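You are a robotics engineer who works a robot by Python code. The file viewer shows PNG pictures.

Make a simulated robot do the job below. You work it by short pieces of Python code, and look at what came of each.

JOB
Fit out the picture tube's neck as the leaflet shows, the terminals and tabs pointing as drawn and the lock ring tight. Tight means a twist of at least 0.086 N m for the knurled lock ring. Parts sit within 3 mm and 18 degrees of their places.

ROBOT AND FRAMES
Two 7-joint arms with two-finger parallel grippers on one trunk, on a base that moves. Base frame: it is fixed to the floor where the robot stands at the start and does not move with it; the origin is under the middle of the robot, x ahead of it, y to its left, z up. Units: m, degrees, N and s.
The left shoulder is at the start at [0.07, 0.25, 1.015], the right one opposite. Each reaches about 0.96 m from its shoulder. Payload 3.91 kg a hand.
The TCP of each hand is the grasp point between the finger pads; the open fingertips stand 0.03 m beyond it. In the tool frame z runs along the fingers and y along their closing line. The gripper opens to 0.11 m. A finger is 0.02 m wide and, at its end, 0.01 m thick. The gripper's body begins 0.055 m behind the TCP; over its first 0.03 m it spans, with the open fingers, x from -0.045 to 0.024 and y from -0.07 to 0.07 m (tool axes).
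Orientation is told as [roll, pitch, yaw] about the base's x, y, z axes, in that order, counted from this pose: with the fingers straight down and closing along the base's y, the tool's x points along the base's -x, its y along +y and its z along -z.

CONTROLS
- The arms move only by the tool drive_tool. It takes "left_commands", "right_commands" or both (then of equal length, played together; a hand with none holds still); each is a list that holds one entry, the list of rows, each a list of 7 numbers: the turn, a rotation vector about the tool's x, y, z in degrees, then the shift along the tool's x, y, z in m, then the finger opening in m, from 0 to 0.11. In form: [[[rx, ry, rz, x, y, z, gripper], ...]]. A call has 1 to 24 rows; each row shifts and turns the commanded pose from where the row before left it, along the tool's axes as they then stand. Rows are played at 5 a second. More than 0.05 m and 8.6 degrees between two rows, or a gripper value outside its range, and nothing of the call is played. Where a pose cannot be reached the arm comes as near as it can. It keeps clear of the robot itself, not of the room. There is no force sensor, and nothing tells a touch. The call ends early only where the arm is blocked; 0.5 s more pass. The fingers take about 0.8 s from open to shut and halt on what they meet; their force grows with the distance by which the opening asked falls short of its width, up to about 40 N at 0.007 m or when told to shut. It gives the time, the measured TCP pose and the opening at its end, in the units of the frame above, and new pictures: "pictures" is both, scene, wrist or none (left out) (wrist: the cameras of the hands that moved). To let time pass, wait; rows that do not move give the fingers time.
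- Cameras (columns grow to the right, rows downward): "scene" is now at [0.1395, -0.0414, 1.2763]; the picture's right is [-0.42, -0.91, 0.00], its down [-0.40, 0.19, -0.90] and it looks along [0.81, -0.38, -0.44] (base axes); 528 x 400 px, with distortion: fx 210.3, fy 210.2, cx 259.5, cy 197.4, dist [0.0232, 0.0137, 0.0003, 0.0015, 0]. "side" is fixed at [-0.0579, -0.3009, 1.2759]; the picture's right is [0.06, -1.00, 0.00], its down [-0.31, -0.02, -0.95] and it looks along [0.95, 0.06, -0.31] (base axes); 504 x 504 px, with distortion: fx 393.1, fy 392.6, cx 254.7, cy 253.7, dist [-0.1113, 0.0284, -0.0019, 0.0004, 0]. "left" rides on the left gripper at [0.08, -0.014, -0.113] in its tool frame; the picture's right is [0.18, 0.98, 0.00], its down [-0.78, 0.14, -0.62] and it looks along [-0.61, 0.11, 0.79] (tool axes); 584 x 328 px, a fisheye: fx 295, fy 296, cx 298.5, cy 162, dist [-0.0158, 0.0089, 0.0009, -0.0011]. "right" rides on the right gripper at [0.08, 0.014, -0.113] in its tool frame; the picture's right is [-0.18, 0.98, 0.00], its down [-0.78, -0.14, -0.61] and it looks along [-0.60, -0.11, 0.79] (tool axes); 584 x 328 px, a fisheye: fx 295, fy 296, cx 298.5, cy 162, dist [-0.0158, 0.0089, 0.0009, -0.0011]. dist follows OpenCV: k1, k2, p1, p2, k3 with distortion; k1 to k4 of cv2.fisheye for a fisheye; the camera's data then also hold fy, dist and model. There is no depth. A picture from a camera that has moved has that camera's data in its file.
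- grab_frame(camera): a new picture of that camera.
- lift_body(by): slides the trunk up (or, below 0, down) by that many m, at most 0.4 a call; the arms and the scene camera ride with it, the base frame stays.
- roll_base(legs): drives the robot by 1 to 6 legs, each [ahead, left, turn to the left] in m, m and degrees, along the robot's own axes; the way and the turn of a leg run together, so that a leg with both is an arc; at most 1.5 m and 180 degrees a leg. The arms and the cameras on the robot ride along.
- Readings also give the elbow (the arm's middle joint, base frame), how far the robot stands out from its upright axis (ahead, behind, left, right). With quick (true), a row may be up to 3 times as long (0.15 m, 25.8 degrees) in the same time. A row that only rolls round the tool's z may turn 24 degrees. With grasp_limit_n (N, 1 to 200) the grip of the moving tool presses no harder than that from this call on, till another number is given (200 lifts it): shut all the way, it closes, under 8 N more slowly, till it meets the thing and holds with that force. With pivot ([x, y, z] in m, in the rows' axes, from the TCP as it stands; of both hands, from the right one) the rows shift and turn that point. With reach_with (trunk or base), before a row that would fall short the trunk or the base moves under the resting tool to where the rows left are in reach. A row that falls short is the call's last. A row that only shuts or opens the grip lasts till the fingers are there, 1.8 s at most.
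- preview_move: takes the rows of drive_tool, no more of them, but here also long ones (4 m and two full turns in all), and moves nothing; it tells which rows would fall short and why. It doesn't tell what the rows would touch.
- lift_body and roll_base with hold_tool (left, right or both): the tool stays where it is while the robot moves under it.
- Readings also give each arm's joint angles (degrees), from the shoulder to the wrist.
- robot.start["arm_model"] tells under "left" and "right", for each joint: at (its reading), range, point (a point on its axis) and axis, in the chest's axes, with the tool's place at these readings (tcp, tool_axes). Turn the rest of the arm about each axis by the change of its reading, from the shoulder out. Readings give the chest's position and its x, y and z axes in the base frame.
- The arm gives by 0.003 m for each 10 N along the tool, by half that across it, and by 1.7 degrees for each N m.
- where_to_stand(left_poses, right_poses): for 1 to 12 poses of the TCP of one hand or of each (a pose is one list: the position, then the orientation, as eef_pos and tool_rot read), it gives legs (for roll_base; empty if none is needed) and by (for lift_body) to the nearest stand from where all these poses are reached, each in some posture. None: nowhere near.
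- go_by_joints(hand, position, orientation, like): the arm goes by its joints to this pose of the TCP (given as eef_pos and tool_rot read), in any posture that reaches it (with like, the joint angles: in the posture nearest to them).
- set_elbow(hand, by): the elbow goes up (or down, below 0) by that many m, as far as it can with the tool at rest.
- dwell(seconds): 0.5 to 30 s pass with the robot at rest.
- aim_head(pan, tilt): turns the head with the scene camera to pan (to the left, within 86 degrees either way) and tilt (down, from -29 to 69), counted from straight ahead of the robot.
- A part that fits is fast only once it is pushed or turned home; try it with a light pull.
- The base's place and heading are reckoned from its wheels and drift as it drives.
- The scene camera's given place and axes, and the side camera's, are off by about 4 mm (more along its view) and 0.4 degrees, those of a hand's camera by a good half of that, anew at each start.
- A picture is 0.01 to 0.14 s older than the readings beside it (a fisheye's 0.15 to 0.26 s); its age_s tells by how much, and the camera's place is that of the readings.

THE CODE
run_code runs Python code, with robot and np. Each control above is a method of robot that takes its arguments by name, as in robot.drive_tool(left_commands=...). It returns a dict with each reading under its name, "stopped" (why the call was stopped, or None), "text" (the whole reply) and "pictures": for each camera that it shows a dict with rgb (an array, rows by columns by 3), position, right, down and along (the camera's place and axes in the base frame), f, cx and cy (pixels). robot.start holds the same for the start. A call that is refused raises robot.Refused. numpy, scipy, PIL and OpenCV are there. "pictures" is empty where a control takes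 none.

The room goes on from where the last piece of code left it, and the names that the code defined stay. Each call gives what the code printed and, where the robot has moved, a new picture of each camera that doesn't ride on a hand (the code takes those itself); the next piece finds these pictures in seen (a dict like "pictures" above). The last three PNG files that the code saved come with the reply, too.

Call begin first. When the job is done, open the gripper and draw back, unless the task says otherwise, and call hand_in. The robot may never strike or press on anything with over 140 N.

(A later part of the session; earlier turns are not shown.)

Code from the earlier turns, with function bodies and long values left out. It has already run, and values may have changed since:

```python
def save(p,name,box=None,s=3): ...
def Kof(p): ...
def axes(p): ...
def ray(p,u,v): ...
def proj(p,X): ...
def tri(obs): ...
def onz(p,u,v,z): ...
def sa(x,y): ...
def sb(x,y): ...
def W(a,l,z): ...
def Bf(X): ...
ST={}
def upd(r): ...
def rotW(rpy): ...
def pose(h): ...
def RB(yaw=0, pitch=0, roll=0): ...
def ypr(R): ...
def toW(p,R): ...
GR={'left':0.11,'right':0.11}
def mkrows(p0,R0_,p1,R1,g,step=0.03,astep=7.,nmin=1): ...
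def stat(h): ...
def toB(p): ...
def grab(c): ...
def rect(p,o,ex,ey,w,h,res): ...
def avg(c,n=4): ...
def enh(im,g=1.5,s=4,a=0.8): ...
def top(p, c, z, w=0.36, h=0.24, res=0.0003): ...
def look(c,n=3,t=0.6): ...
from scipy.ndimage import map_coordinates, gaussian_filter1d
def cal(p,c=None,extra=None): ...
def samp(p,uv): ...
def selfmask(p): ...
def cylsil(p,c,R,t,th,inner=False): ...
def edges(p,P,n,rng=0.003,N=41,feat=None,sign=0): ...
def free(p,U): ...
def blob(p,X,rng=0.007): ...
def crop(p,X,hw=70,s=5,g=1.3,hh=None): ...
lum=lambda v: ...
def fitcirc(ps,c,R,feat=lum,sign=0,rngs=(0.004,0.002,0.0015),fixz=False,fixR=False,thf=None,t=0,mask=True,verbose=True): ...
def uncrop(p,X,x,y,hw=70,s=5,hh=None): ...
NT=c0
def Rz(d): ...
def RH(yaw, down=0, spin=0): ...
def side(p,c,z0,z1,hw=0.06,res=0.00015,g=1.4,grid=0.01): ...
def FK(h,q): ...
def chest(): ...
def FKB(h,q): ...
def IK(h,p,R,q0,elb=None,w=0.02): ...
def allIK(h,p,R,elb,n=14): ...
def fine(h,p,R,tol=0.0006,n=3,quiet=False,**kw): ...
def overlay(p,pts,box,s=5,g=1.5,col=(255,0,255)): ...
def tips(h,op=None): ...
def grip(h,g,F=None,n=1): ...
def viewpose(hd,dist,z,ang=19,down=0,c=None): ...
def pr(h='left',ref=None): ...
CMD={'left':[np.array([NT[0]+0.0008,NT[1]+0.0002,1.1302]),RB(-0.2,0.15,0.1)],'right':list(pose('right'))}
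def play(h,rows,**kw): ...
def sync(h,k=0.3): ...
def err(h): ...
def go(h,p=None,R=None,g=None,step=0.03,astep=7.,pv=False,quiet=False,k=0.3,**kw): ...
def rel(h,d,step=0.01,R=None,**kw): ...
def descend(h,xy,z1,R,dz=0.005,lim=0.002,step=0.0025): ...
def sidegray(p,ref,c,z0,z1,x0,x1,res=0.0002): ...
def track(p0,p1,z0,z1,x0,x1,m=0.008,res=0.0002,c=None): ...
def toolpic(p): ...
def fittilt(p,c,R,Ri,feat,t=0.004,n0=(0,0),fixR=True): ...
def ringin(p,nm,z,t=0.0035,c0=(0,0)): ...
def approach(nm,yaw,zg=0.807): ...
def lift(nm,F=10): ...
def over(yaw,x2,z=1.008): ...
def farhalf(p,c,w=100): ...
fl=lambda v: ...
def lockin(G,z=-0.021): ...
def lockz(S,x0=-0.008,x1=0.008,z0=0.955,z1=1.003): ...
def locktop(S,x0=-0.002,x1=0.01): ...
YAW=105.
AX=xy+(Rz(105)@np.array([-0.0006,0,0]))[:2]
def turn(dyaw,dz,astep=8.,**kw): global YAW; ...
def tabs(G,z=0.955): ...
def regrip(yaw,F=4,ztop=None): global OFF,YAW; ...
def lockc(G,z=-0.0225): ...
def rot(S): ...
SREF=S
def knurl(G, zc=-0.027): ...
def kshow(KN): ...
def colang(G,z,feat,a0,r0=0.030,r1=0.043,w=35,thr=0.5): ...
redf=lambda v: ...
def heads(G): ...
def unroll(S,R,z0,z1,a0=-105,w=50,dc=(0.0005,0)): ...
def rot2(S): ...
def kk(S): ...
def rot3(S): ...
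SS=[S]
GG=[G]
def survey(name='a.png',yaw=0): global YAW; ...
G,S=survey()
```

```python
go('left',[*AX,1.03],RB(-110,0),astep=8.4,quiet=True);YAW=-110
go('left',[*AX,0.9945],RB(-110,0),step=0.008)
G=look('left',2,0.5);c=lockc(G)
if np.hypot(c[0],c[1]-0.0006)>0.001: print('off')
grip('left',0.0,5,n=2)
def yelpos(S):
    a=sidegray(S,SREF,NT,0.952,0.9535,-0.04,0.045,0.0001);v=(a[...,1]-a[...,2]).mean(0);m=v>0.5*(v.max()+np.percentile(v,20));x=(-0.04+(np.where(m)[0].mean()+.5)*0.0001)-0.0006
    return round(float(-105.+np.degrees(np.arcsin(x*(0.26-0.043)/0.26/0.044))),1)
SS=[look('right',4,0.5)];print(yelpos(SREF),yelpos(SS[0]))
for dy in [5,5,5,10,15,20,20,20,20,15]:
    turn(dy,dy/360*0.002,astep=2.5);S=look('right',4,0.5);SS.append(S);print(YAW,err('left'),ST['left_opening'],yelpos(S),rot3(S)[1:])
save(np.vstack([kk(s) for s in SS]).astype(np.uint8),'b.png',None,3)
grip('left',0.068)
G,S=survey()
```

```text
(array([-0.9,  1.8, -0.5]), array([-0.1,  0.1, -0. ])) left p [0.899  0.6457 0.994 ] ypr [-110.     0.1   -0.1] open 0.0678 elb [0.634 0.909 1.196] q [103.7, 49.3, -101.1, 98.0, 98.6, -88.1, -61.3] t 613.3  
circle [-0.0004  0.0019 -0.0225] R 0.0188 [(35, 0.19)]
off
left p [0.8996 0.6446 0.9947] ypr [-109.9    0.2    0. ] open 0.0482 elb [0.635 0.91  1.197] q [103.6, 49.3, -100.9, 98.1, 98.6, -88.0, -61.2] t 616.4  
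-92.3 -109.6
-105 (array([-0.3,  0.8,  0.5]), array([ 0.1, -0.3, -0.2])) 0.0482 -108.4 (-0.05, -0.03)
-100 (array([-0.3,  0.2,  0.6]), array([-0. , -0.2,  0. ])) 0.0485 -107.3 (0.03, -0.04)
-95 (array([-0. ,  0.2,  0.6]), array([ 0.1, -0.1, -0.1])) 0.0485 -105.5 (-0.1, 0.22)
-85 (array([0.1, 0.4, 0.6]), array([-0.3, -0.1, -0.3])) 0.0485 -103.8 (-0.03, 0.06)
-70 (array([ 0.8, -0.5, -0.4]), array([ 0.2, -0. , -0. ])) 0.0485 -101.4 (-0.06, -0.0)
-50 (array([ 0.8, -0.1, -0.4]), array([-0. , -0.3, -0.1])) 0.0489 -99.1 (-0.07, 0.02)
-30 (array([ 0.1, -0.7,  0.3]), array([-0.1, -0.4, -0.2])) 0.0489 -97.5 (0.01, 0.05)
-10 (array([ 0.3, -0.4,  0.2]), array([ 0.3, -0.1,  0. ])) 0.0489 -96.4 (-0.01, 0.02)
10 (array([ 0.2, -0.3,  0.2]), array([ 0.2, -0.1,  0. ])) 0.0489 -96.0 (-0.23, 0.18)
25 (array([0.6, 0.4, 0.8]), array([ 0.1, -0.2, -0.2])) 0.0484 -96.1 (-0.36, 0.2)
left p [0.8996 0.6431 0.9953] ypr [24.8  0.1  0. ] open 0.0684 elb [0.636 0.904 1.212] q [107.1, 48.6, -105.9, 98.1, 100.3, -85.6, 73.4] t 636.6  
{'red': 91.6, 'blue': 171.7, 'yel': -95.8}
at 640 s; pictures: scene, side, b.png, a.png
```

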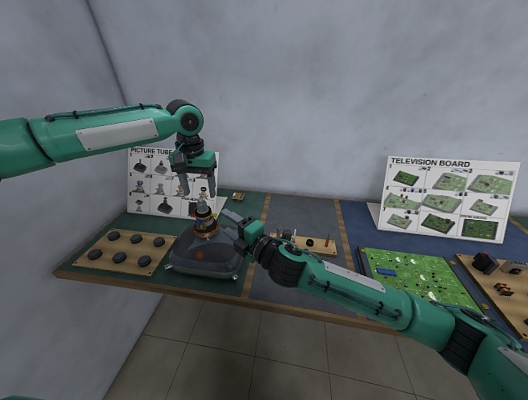

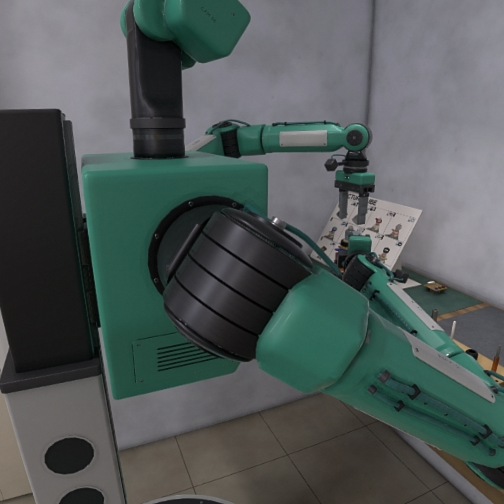

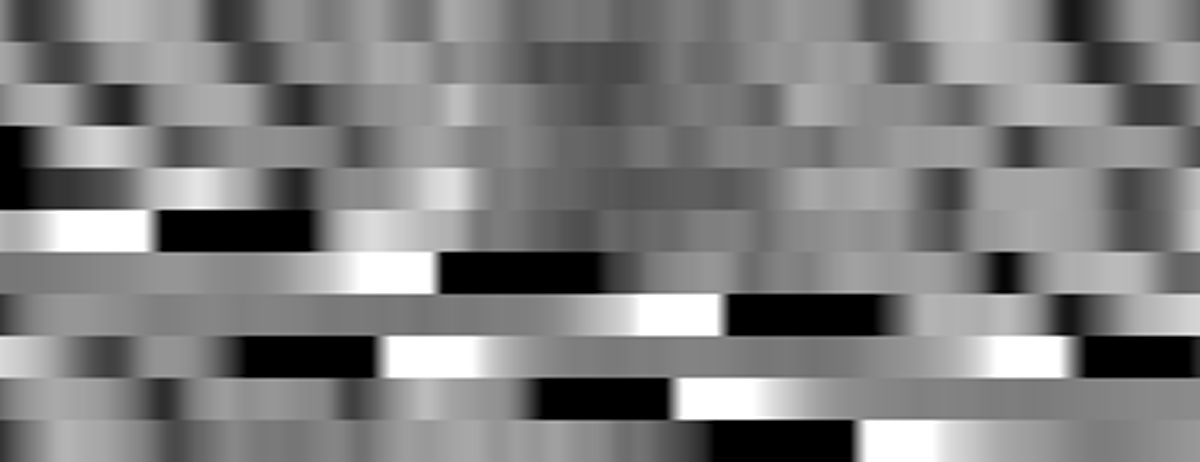

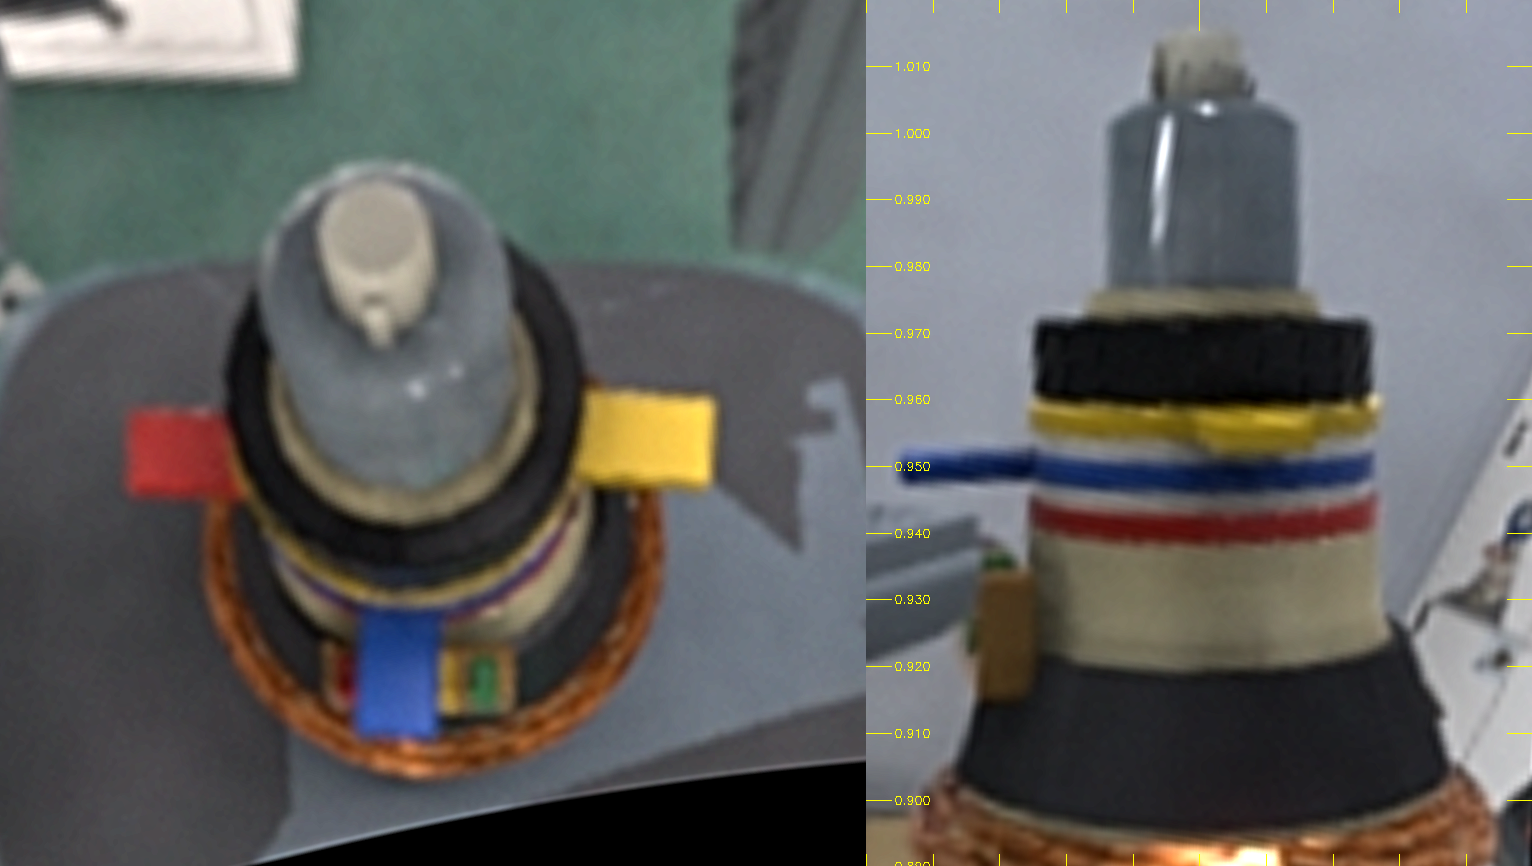

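```python
GR['left']=0.066
go('left',[*AX,1.03],RB(48,0),astep=8.4,quiet=True);YAW=48
go('left',[*AX,0.99],RB(48,0),step=0.008)
go('left',[*AX,0.9775],RB(48,0),step=0.003,k=0)
S=look('right',2,0.5);a=side(S,NT,0.92,1.0,0.06,0.0002);print(yelpos(S))
for y in (58,62,66,70):
    turn(y-YAW,0,astep=1.5);S=look('right',2,0.5);G=avg('left',2);print(YAW,err('left'),yelpos(S),heads(G))
save(np.hstack([a,side(S,NT,0.92,1.0,0.06,0.0002)]),'b.png',None,1)
turn(-8,0,astep=3)
G,S=survey();print(yelpos(S))
```

```text
(array([-2. , -0.5, -0.4]), array([0.3, 0. , 0.1])) left p [0.898  0.6435 0.9896] ypr [48.1  0.2  0.2] open 0.0675 elb [0.637 0.906 1.214] q [107.8, 48.4, -107.6, 98.3, 100.7, -84.4, 96.6] t 643.5  
(array([-1.4,  0.6, -0.5]), array([0.2, 0.1, 0.2])) left p [0.8985 0.6445 0.977 ] ypr [48.2  0.1  0.2] open 0.0659 elb [0.638 0.907 1.214] q [107.4, 48.2, -109.0, 98.1, 100.5, -82.8, 96.5] t 644.8  
-95.7
58 (array([-0.4, -0.2,  0.1]), array([-0.1,  0.1,  0. ])) -94.6 {'red': 114.1, 'blue': 177.1, 'yel': -92.3}
62 (array([ 0.5, -0.5, -0.3]), array([ 0.1,  0.3, -0.1])) -92.4 {'red': 117.6, 'blue': 178.8, 'yel': -90.9}
66 (array([ 0.7, -0.3, -0.5]), array([ 0. ,  0.1, -0.2])) -91.0 {'red': 119.1, 'blue': 181.9, 'yel': -89.4}
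70 (array([ 0.1, -0.8, -0.5]), array([-0. ,  0.2, -0.3])) -87.3 {'red': 120.4, 'blue': 184.1, 'yel': -81.6}
{'red': 91.9, 'blue': 186.6, 'yel': -83.9}
-87.3
at 658 s; pictures: scene, side, b.png, a.png
```

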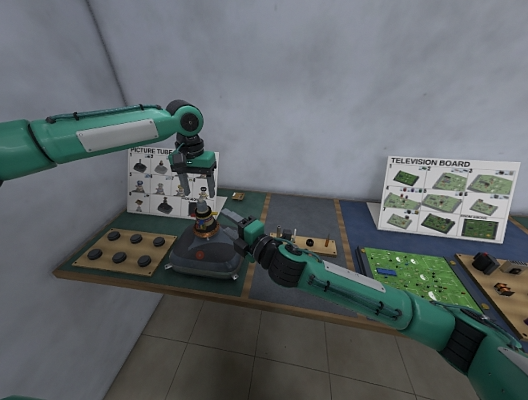

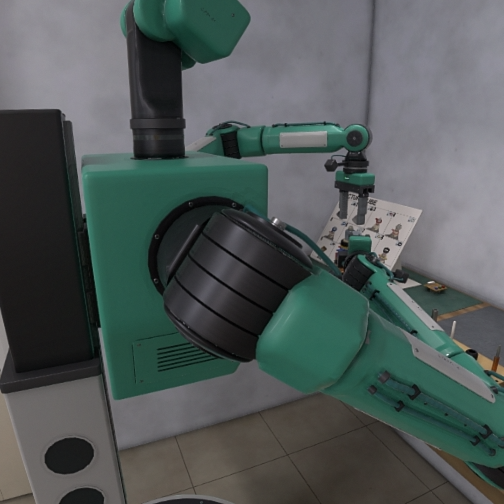

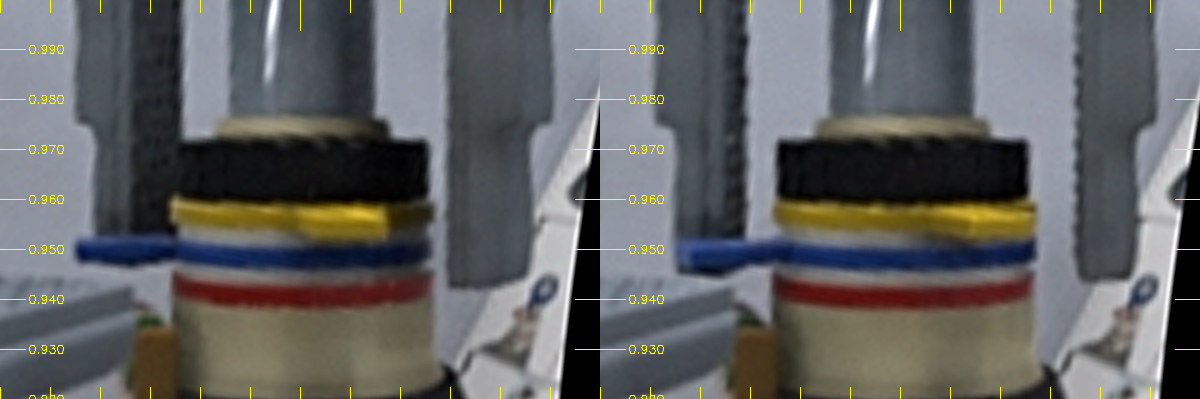

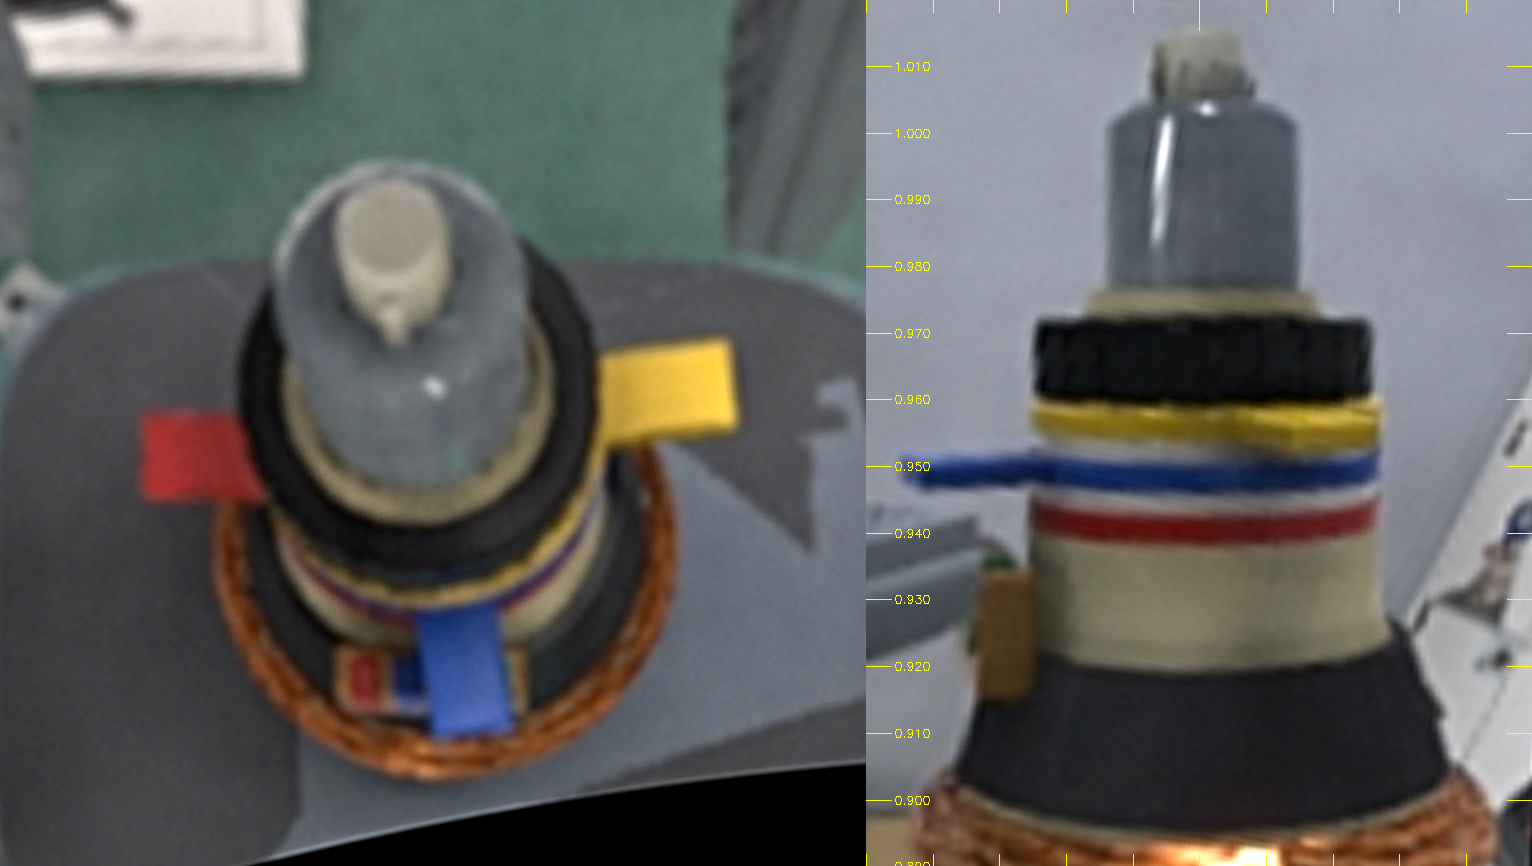

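```python
go('left',[*AX,1.03],RB(-33,0),astep=8.4,quiet=True);YAW=-33
go('left',[*AX,0.997],RB(-33,0),step=0.008)
go('left',[*AX,0.9855],RB(-33,0),step=0.003,k=0)
S=look('right',2,0.5);a=side(S,NT,0.92,1.0,0.06,0.0002)
turn(-11.5-YAW,0,astep=1.5);S=look('right',2,0.5);print(err('left'))
save(np.hstack([a,side(S,NT,0.92,1.0,0.06,0.0002)]),'b.png',None,1)
turn(-8,0,astep=3)
G,S=survey()
```

```text
(array([0.7, 0.5, 0.5]), array([-0.2, -0.1, -0. ])) left p [0.9006 0.6444 0.9975] ypr [-33.    0.2  -0.1] open 0.0659 elb [0.636 0.907 1.204] q [104.6, 49.1, -102.2, 98.0, 99.0, -87.4, 15.7] t 660.3  
(array([ 0.4, -0.5,  1.3]), array([ 0.4,  0. , -0. ])) left p [0.9004 0.6435 0.9868] ypr [-33.   -0.2   0.3] open 0.0659 elb [0.641 0.907 1.199] q [103.7, 48.9, -102.5, 98.2, 98.1, -86.8, 16.0] t 661.6  
(array([ 0.2, -0.5,  0.4]), array([ 0.2,  0.1, -0.2]))
{'red': 91.3, 'blue': 195.6, 'yel': -75.5}
at 670 s; pictures: scene, side, b.png, a.png
```

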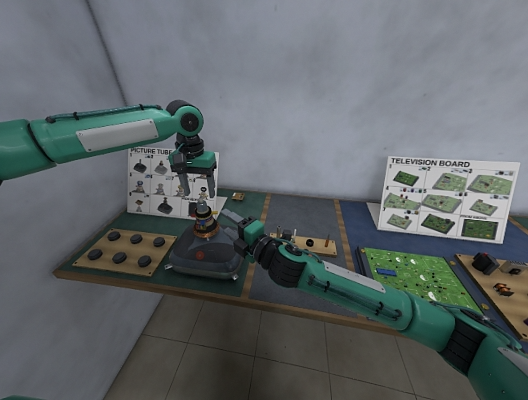

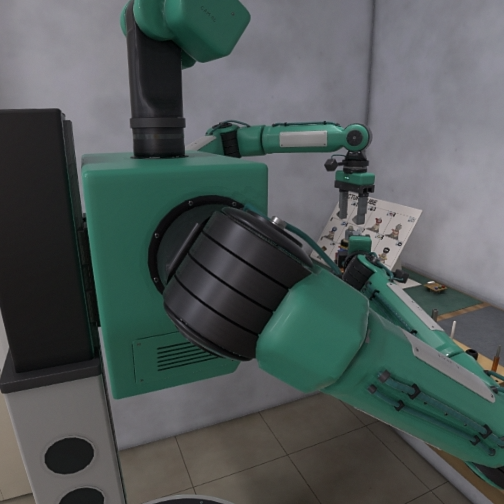

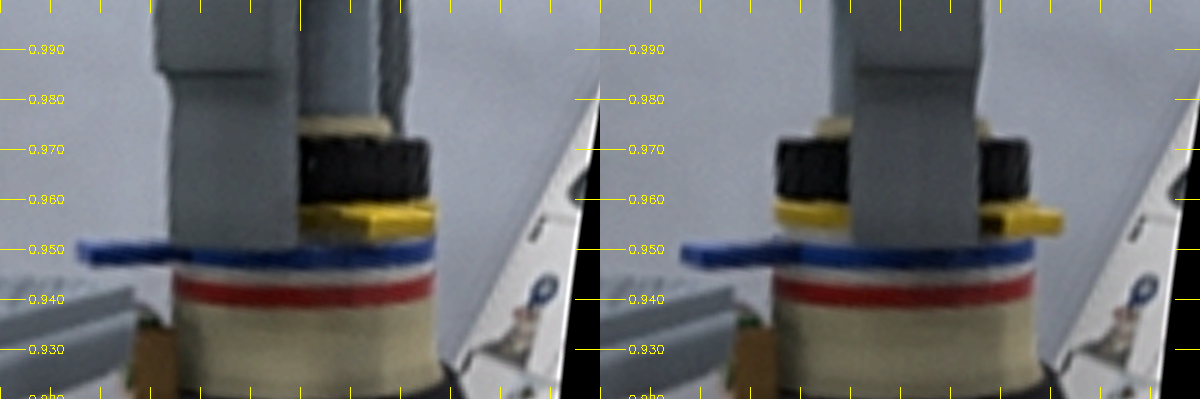

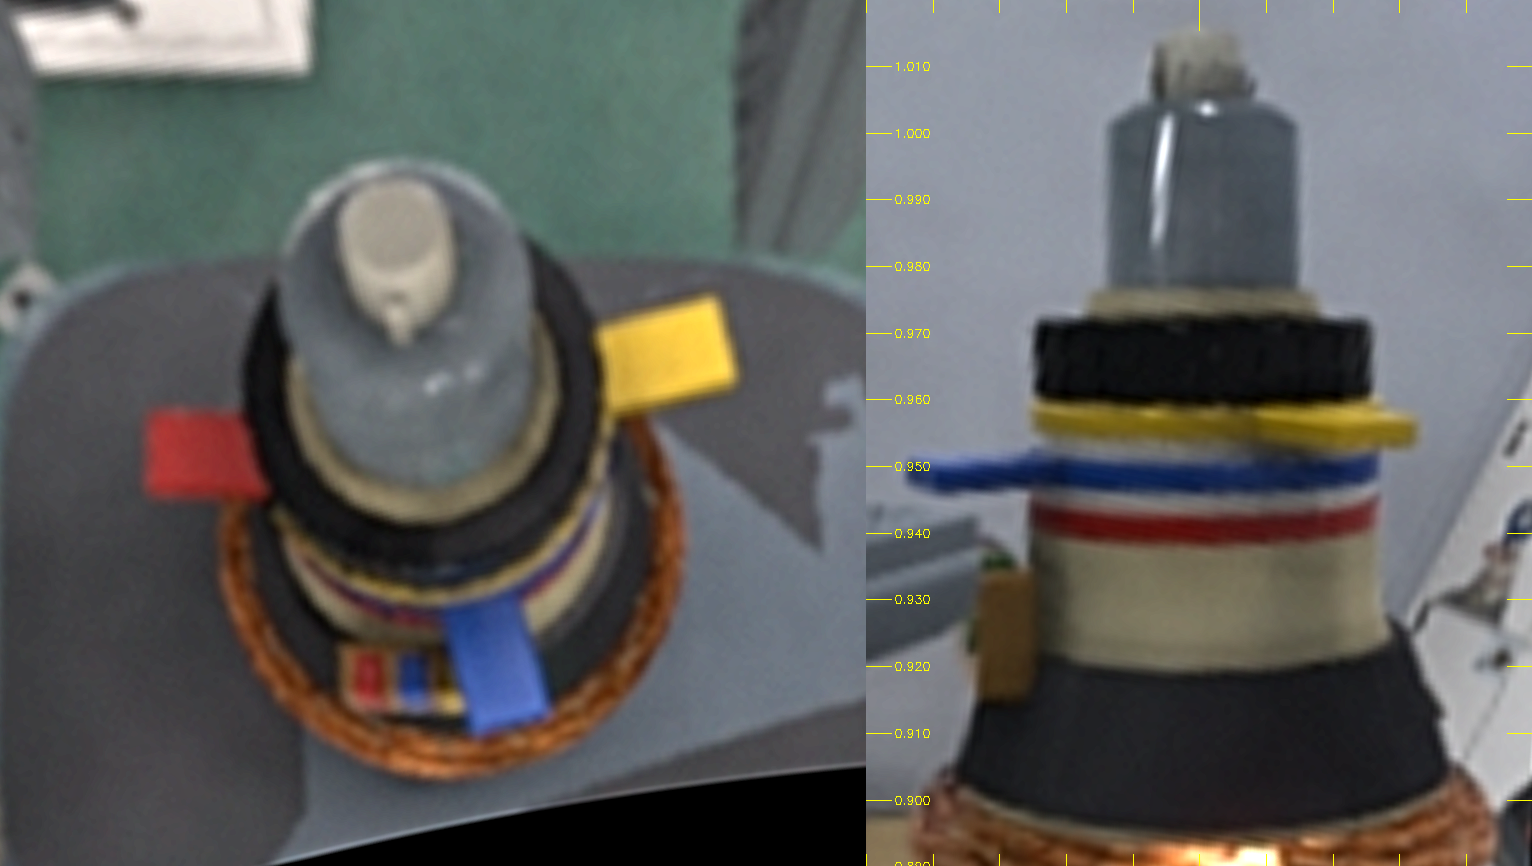

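```python
go('left',[*AX,1.03],RB(25,0),astep=8.4,quiet=True);YAW=25
go('left',[*AX,0.9950],RB(25,0),step=0.008)
G=look('left',2,0.5);c=lockc(G)
if np.hypot(c[0],c[1]-0.0006)>0.001:
    rel('left',Rz(25)@np.array([c[0],c[1]-0.0006,0])*0.6);G=look('left',2,0.5);c=lockc(G)
grip('left',0.0,3,n=2);AX0=AX.copy();AX=CMD['left'][0][:2].copy();print(AX0,AX)
turn(-110,-110/360*0.002,astep=3);SS=[look('right',6,0.5)];print(YAW,err('left'),ST['left_opening'],yelpos(SS[0]))
for k in range(9):
    turn(-5,-2/360*0.002,astep=2.5);S=look('right',6,0.5);SS.append(S);print(YAW,err('left'),ST['left_opening'],yelpos(S),rot3(S)[1:])
save(np.vstack([kk(s) for s in SS]).astype(np.uint8),'b.png',None,3)
save(side(S,NT,0.89,1.0,0.06,0.00017),'a.png',None,1)
```

```text
(array([-0.6, -0.3, -1.6]), array([ 0.3,  0.1, -0.2])) left p [0.8993 0.6437 0.9934] ypr [24.8 -0.   0.3] open 0.0659 elb [0.64  0.904 1.21 ] q [106.9, 48.5, -105.5, 98.0, 100.4, -86.1, 73.4] t 672.6  
circle [ 0.001   0.0015 -0.0225] R 0.0188 [(35, 0.11)]
circle [ 0.0009  0.0015 -0.0225] R 0.0188 [(35, 0.14)]
left p [0.901  0.6446 0.9952] ypr [24.7  0.1  0.1] open 0.0484 elb [0.635 0.903 1.214] q [108.1, 48.4, -106.8, 97.8, 101.3, -85.4, 73.0] t 676.8  
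[0.8999 0.644 ] [0.9    0.6446]
-85 (array([-0. , -0.1,  0.4]), array([0.4, 0.1, 0.2])) 0.0483 -86.6
-90 (array([ 0.1, -0.9, -0.3]), array([-0. ,  0.2,  0.1])) 0.0486 -88.0 (0.05, -0.07)
-95 (array([-0. , -0.6, -0.1]), array([-0.2,  0.1,  0.1])) 0.0486 -88.4 (-0.04, 0.26)
-100 (array([-0.1, -0.9, -0.1]), array([-0. , -0. ,  0.4])) 0.0488 -89.1 (-0.02, 0.16)
-105 (array([-0.1, -0.8, -0.1]), array([-0.1,  0.1,  0.2])) 0.0488 -90.6 (0.02, 0.01)
-110 (array([-0.1, -0.2,  0.1]), array([-0.1,  0. ,  0.5])) 0.0493 -91.1 (-0.03, 0.12)
-115 (array([-0.2, -0.6,  0.1]), array([0.2, 0. , 0.2])) 0.0494 -92.5 (-0.09, 0.29)
-120 (array([-0.6, -1.1, -0. ]), array([-0. , -0. ,  0.4])) 0.0496 -92.7 (-0.21, 0.6)
-125 (array([-0.3, -0.7, -0.1]), array([-0.4,  0.4, -0. ])) 0.0495 -93.5 (-0.24, 0.47)
-130 (array([-0.3, -0.5,  0.1]), array([ 0.1, -0.1, -0. ])) 0.0492 -93.6 (-0.34, 0.58)
at 697 s; pictures: scene, side, b.png, a.png
```

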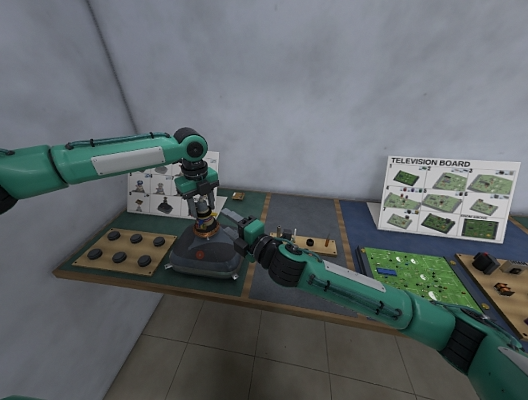

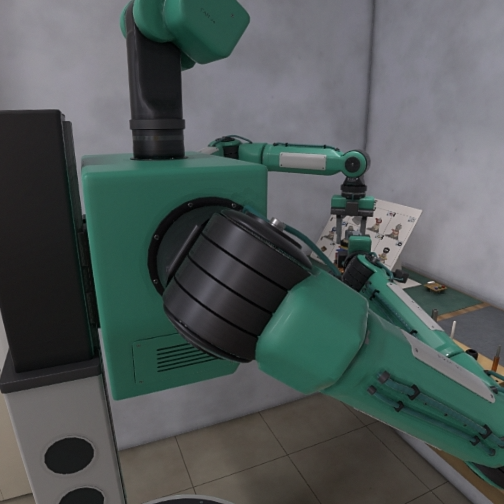

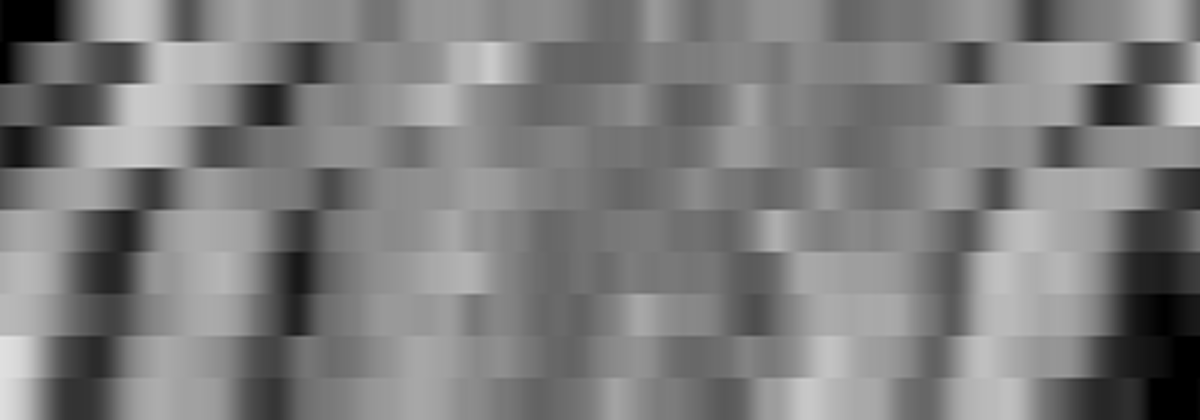

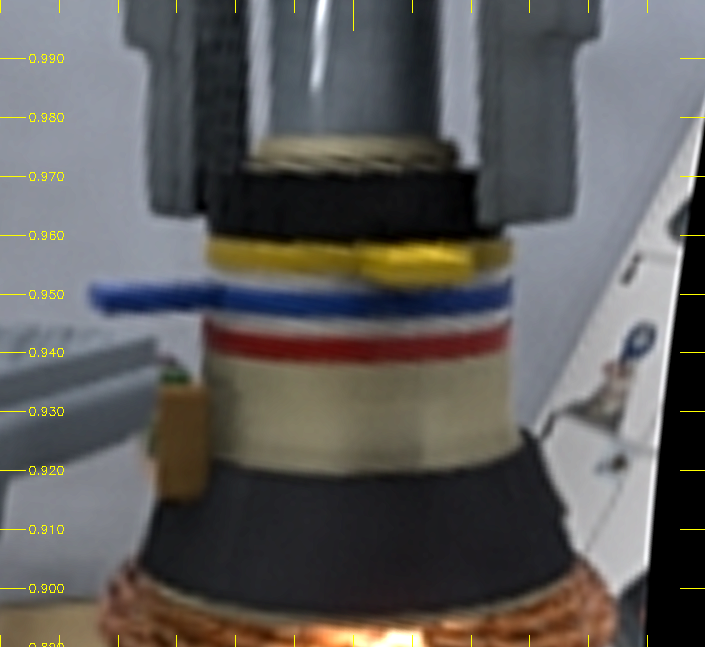

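```python
grip('left',0.066);AX=(AX+AX0)/2
go('left',[*AX,0.998],RB(-105,0),k=0.3,quiet=True);YAW=-105
upd(robot.dwell(seconds=0.5));sync('left',0.5)
grip('left',0.0,3,n=2);upd(robot.dwell(seconds=1))
S0_=look('right',3);a=side(S0_,NT,0.93,1.02,0.06,0.00017)
for k in range(9):
    rel('left',[0,0,-0.0007],step=0.001);S=look('right',3,0.5)
    n=track(S0_,S,1.0,1.018,-0.016,0.016,0.003)[0];f=track(S0_,S,0.988,1.004,0.033,0.046,m=0.006)[0]
    print(round((k+1)*0.7,1),err('left')[0],'neck',n.round(2),'finger',f.round(2),'lag',round((k+1)*0.7+f[1]-n[1],2),ST['left_opening'])
    if f[1]-n[1]<-2.6: break
save(np.hstack([a,side(S,NT,0.93,1.02,0.06,0.00017)]),'b.png',None,1)
grip('left',0.068)
G,S=survey()
```

```text
left p [0.9003 0.6435 0.9936] ypr [-130.    -0.    -0.2] open 0.0661 elb [0.639 0.907 1.19 ] q [103.1, 49.1, -100.1, 97.8, 98.3, -88.7, -81.2] t 698.0  
left p [0.9001 0.6424 0.9993] ypr [-104.8   -0.1   -0.1] open 0.0484 elb [0.637 0.908 1.198] q [103.6, 49.0, -100.5, 97.8, 98.5, -88.7, -56.0] t 702.0  
0.7 [-0.1 -0.8  1.1] neck [-0.03 -0.02] finger [-0.07  0.09] lag 0.81 0.0481
1.4 [-0.1 -0.7  1.8] neck [-0.21 -0.04] finger [-0.31 -0.07] lag 1.37 0.0481
2.1 [-0.1 -0.7  2.4] neck [ 0.05 -0.06] finger [ 0.05 -0.17] lag 1.99 0.0481
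2.8 [-0.1 -0.7  3.1] neck [ 0.11 -0.05] finger [ 0.19 -0.07] lag 2.78 0.0481
3.5 [-0.6  0.5  1.8] neck [ 0.04 -0.05] finger [ 0.15 -0.78] lag 2.77 0.0483
4.2 [ 1.7 -0.4  3. ] neck [ 0.05 -0.07] finger [ 0.17 -1.48] lag 2.79 0.0482
4.9 [-2.  -0.7  3.3] neck [-0.01 -0.13] finger [-0.16 -2.15] lag 2.88 0.0483
5.6 [0.1 1.  3. ] neck [ 0.   -0.12] finger [-0.17 -2.64] lag 3.08 0.0484
6.3 [0.2 1.  3.2] neck [ 0.   -0.11] finger [-0.21 -3.14] lag 3.27 0.0483
left p [0.8996 0.6436 0.9927] ypr [-104.9   -0.1   -0.1] open 0.0682 elb [0.638 0.905 1.192] q [103.0, 49.2, -100.5, 97.9, 98.1, -88.2, -56.1] t 712.7  
{'red': 91.3, 'blue': 185.3, 'yel': -92.3}
at 718 s; pictures: scene, side, b.png, a.png
```

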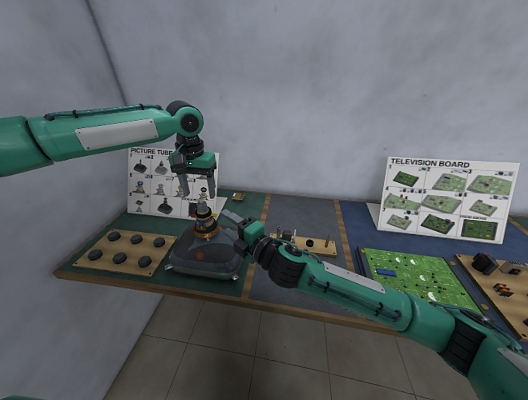

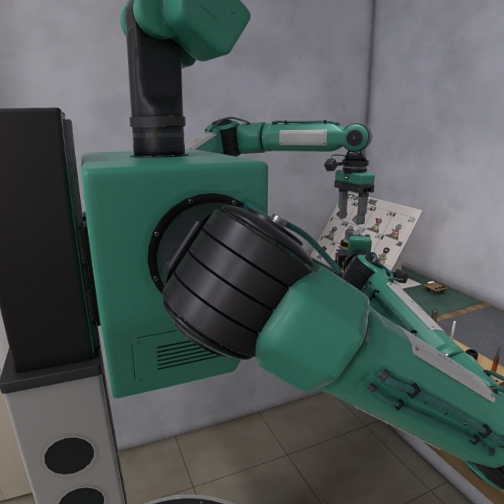

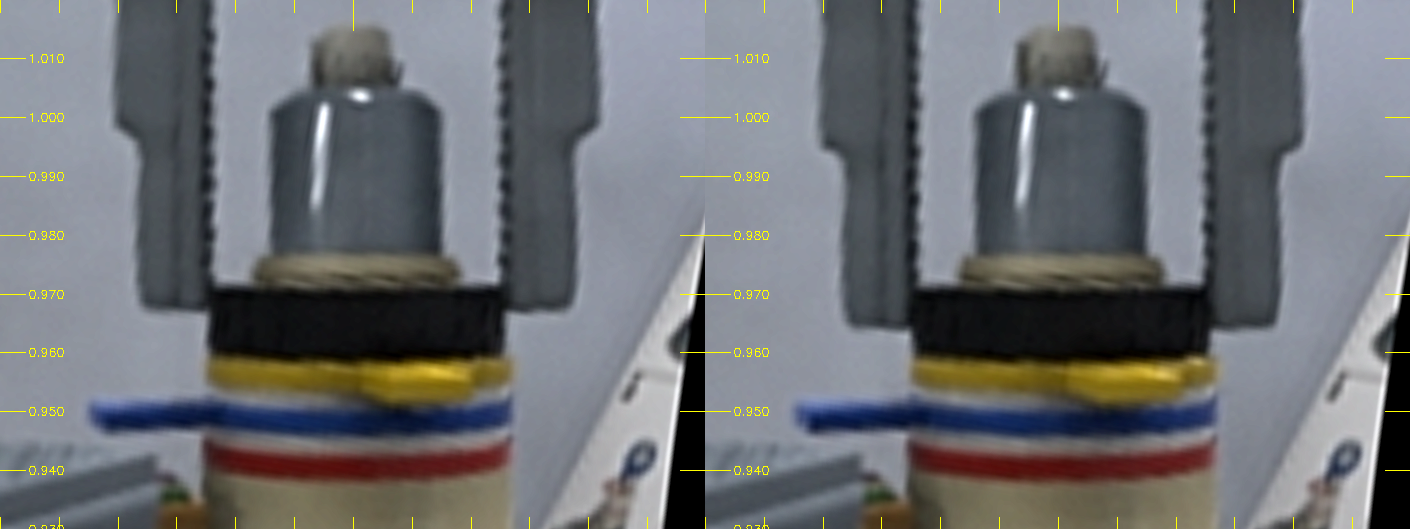

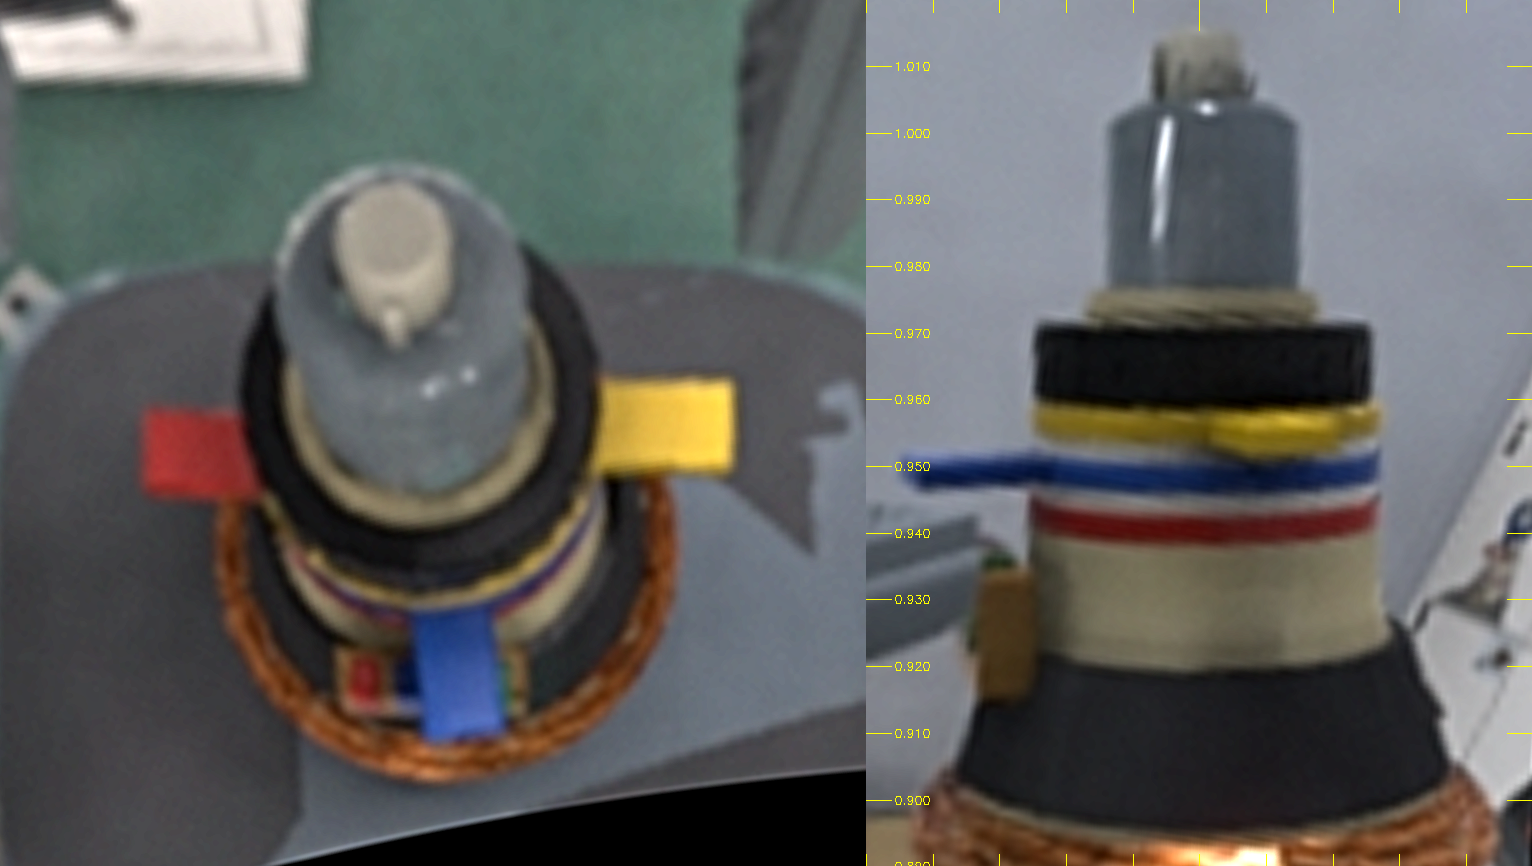

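```python
go('left',[*AX,1.03],RB(-105,0),astep=8.4,quiet=True);YAW=-105
def sliptest(F,n=14,dz=0.0007):
    grip_=lambda g,F=None:(play('left',[[0,0,0,0,0,0,g]]*2,**({} if F is None else {'grasp_limit_n':F})),GR.update(left=g))
    go('left',[*AX,1.006],RB(-105,0),k=0.3,quiet=True,step=0.005)
    go('left',[*AX,0.9985],RB(-105,0),k=0,quiet=True,step=0.001)
    if F: grip_(0.0,F)
    upd(robot.dwell(seconds=1.5));S0_=look('right',3);out=[]
    x0=0.033 if F else 0.042
    for k in range(n):
        rel('left',[0,0,-dz],step=0.001);S=look('right',2,0.5)
        nk=track(S0_,S,1.0,1.018,-0.016,0.016,0.003)[0];f=track(S0_,S,0.988,1.004,x0,x0+0.013,m=0.006)[0]
        out.append(round(float((k+1)*dz*1e3+f[1]-nk[1]),2))
        if f[1]-nk[1]<-2.5: break
    print('F',F,'lag',out,ST['left_opening'])
    grip_(0.068);upd(robot.dwell(seconds=0.5))
for F in(0,3,6,2): sliptest(F)
```

```text
F 0 lag [0.71, 0.15, 0.55, 1.01, 0.43] 0.0682
F 3 lag [0.7, 1.34, 2.0, 2.0, 2.59, 2.73, 2.57, 2.38] 0.048
F 6 lag [0.6, 1.38, 1.87, 2.55, 3.16, 3.83, 4.23, 4.58, 4.94, 4.25] 0.0481
F 2 lag [0.69, 1.35, 2.0, 2.6, 3.05, 3.15, 3.58, 3.81, 3.26] 0.0482
at 783 s; pictures: scene, side
```

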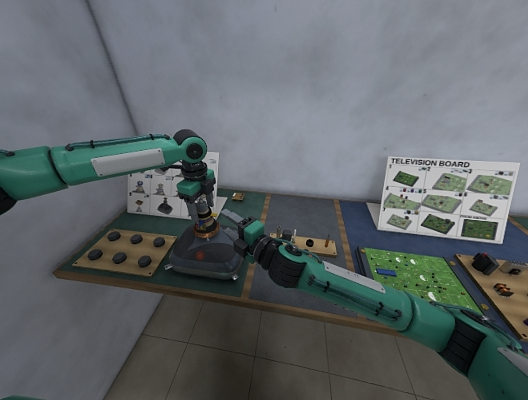

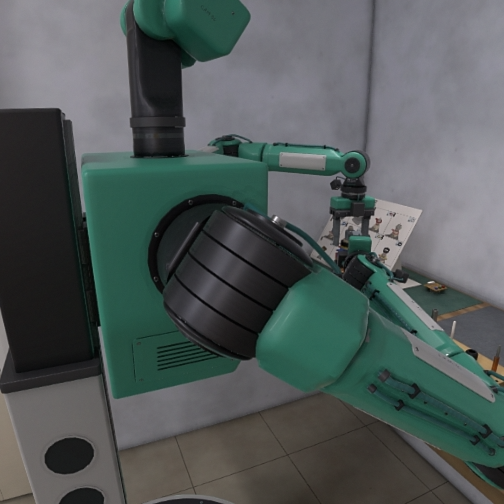

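```python
go('left',[*AX,0.9952],RB(-92,0),k=0.3,quiet=True,step=0.002);YAW=-92
grip('left',0.0,4,n=2)
SS=[look('right',6,0.5)]
for k in range(6):
    turn(-5,-2/360*0.002,astep=2.5);S=look('right',6,0.5);SS.append(S);r_=rot3(S);print(YAW,err('left'),ST['left_opening'],yelpos(S),r_[1:])
    if abs(r_[1])>0.9 or yelpos(S)<-99: break
save(np.vstack([kk(s) for s in SS]).astype(np.uint8),'b.png',None,3)
grip('left',0.068)
G,S=survey()
```

```text
left p [0.8995 0.645  0.9967] ypr [-92.1  -0.3  -0.2] open 0.0501 elb [0.636 0.907 1.197] q [103.2, 49.1, -100.3, 97.8, 98.1, -88.8, -43.5] t 785.7  
-97 (array([-0.5,  0.5,  0.9]), array([ 0.1,  0.1, -0.1])) 0.0494 -93.1 (0.0, 0.02)
-102 (array([ 0.6,  1.4, -0.7]), array([-0.1, -0.1,  0.2])) 0.0489 -92.0 (0.02, -0.02)
-107 (array([ 0.6,  1.2, -0.9]), array([-0.1, -0.3,  0.1])) 0.0485 -92.2 (-0.03, 0.01)
-112 (array([ 0.7,  1.1, -1. ]), array([-0.1, -0.3,  0.2])) 0.0489 -92.6 (-0.05, 0.03)
-117 (array([ 0.8,  0.9, -1.1]), array([ 0.4, -0.4, -0. ])) 0.0495 -93.6 (-0.03, 0.09)
-122 (array([-0.3,  1.9, -1. ]), array([ 0.2, -0. ,  0.3])) 0.0496 -95.4 (-0.05, -0.06)
left p [0.9005 0.6448 0.9953] ypr [-122.    -0.1   -0.1] open 0.0677 elb [0.639 0.906 1.196] q [103.4, 49.2, -100.5, 97.9, 98.4, -88.5, -73.3] t 794.9  
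{'red': 91.0, 'blue': 183.4, 'yel': -95.7}
at 801 s; pictures: scene, side, b.png, a.png
```

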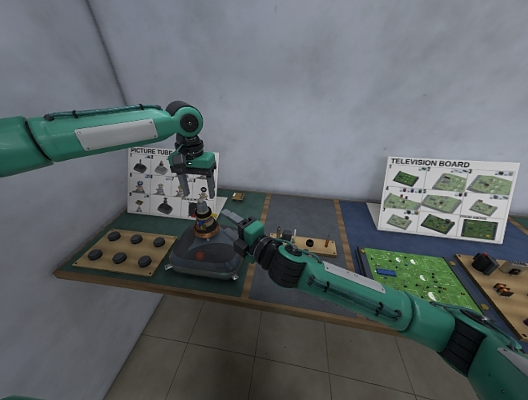

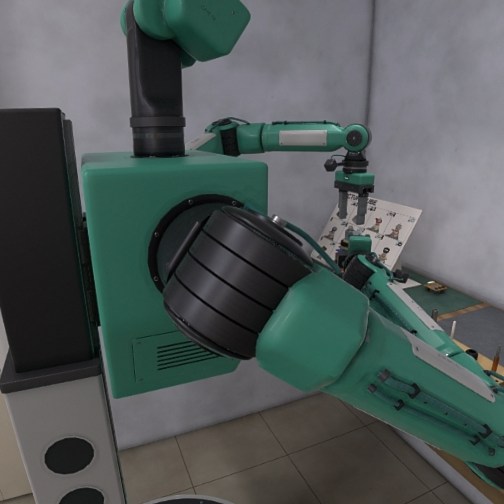

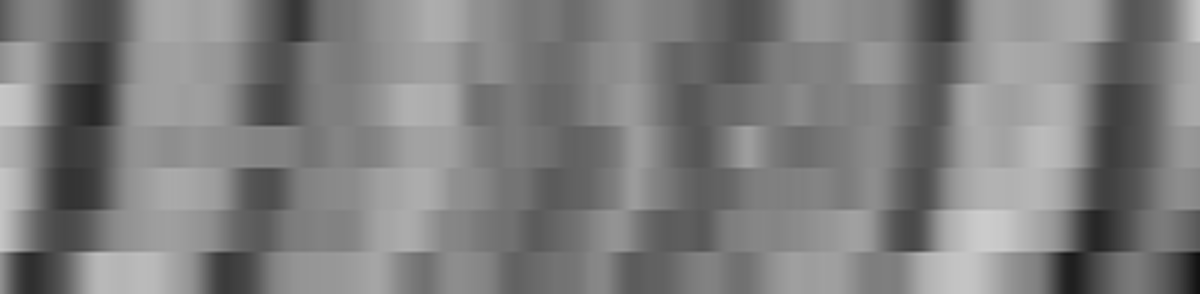

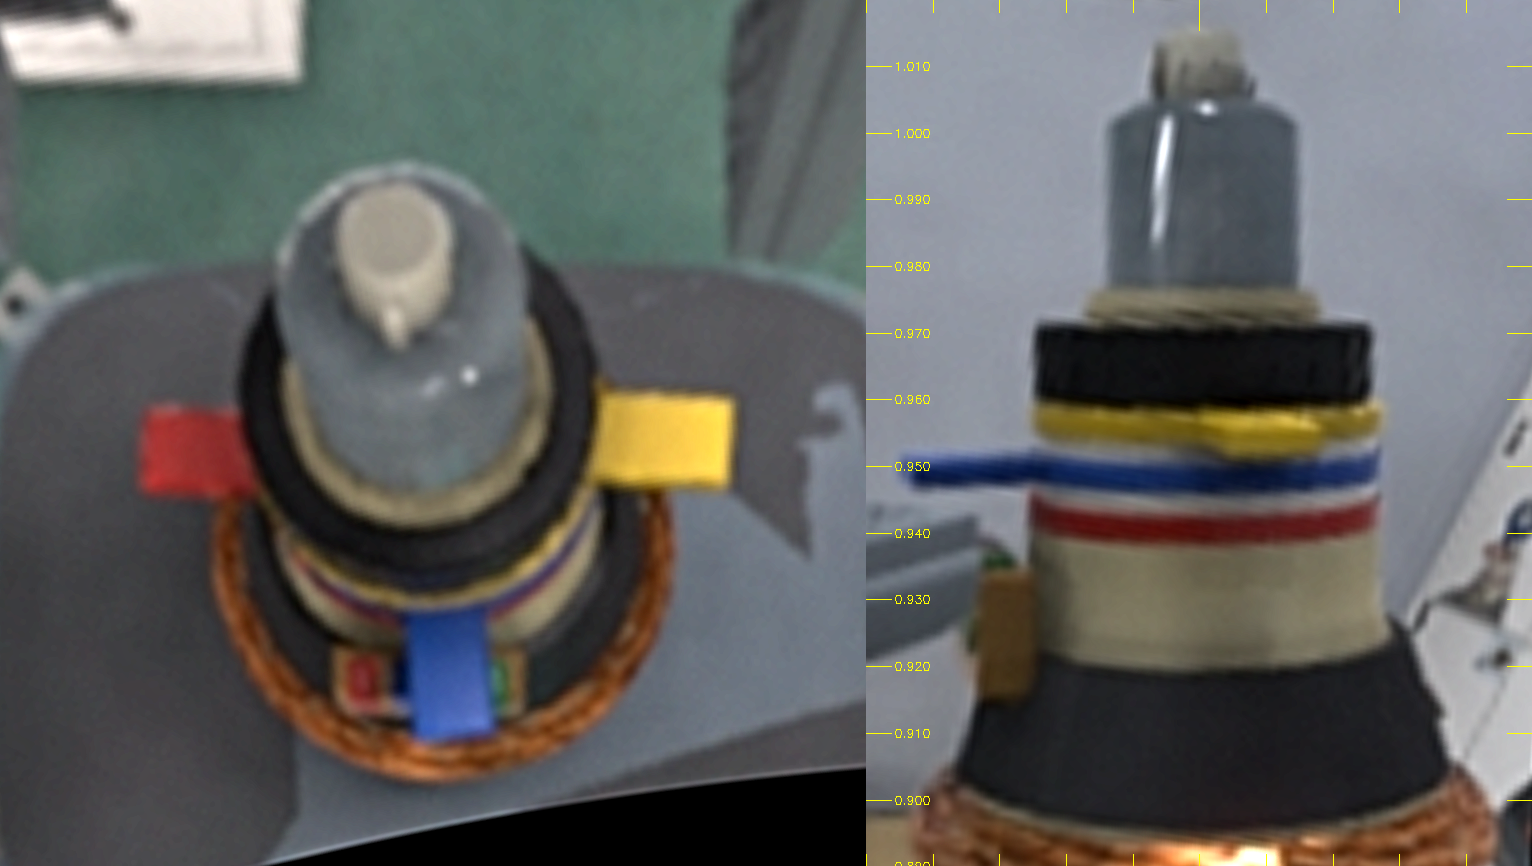

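```python
CMD['right']=list(pose('right'))
go('right',[0.80,0.46,1.02],None,step=0.02)
go('right',[0.80,0.28,1.10],RH(40,0,-90))
go('left',[0.90,0.62,1.12],RB(0,0),g=0.11)
go('left',[1.08,0.56,1.10],RB(5,20))
go('left',[1.17,0.56,0.99],RB(10,28))
K1=look('left');save(K1,'a.png',None,2.5)
```

```text
(array([-1.5, -0.4,  1.1]), array([ 0. , -0. , -0.1])) right p [0.7985 0.4596 1.0211] ypr [145.9  -0.  -89.8] open 0.0595 elb [ 0.652 -0.056  0.936] q [55.2, 28.4, -73.2, 124.2, -2.4, -34.1, -28.4] t 802.0  
(array([-1. ,  0.6,  1.1]), array([-0.2, -0.1, -0. ])) right p [0.799  0.2806 1.1011] ypr [130.   -0.2 -89.9] open 0.0595 elb [ 0.566 -0.191  1.013] q [58.2, 53.4, -61.9, 140.4, 6.4, -42.1, -22.8] t 804.1  
(array([ 0.3, -0.3, -0.6]), array([ 0.1, -0.2,  0. ])) left p [0.9003 0.6197 1.1194] ypr [0.  0.2 0.1] open 0.1098 elb [0.637 0.884 1.266] q [116.8, 44.0, -102.2, 92.5, 108.9, -95.6, 48.4] t 805.3  
(array([ 0.8, -1.9, -0.8]), array([-0. , -0. ,  0.1])) left p [1.0808 0.5581 1.0992] ypr [ 5.1 20.   0. ] open 0.1098 elb [0.713 0.773 1.255] q [110.3, 25.7, -104.3, 65.8, 94.4, -78.3, 45.5] t 808.1  
(array([ 0.2,  0.3, -1. ]), array([ 0. , -0. , -0.2])) left p [1.1702 0.5603 0.989 ] ypr [ 9.8 28.   0. ] open 0.1098 elb [0.748 0.715 1.185] q [98.5, 17.0, -106.6, 48.1, 85.9, -64.1, 45.4] t 809.7
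at 810 s; pictures: scene, side, a.png
```

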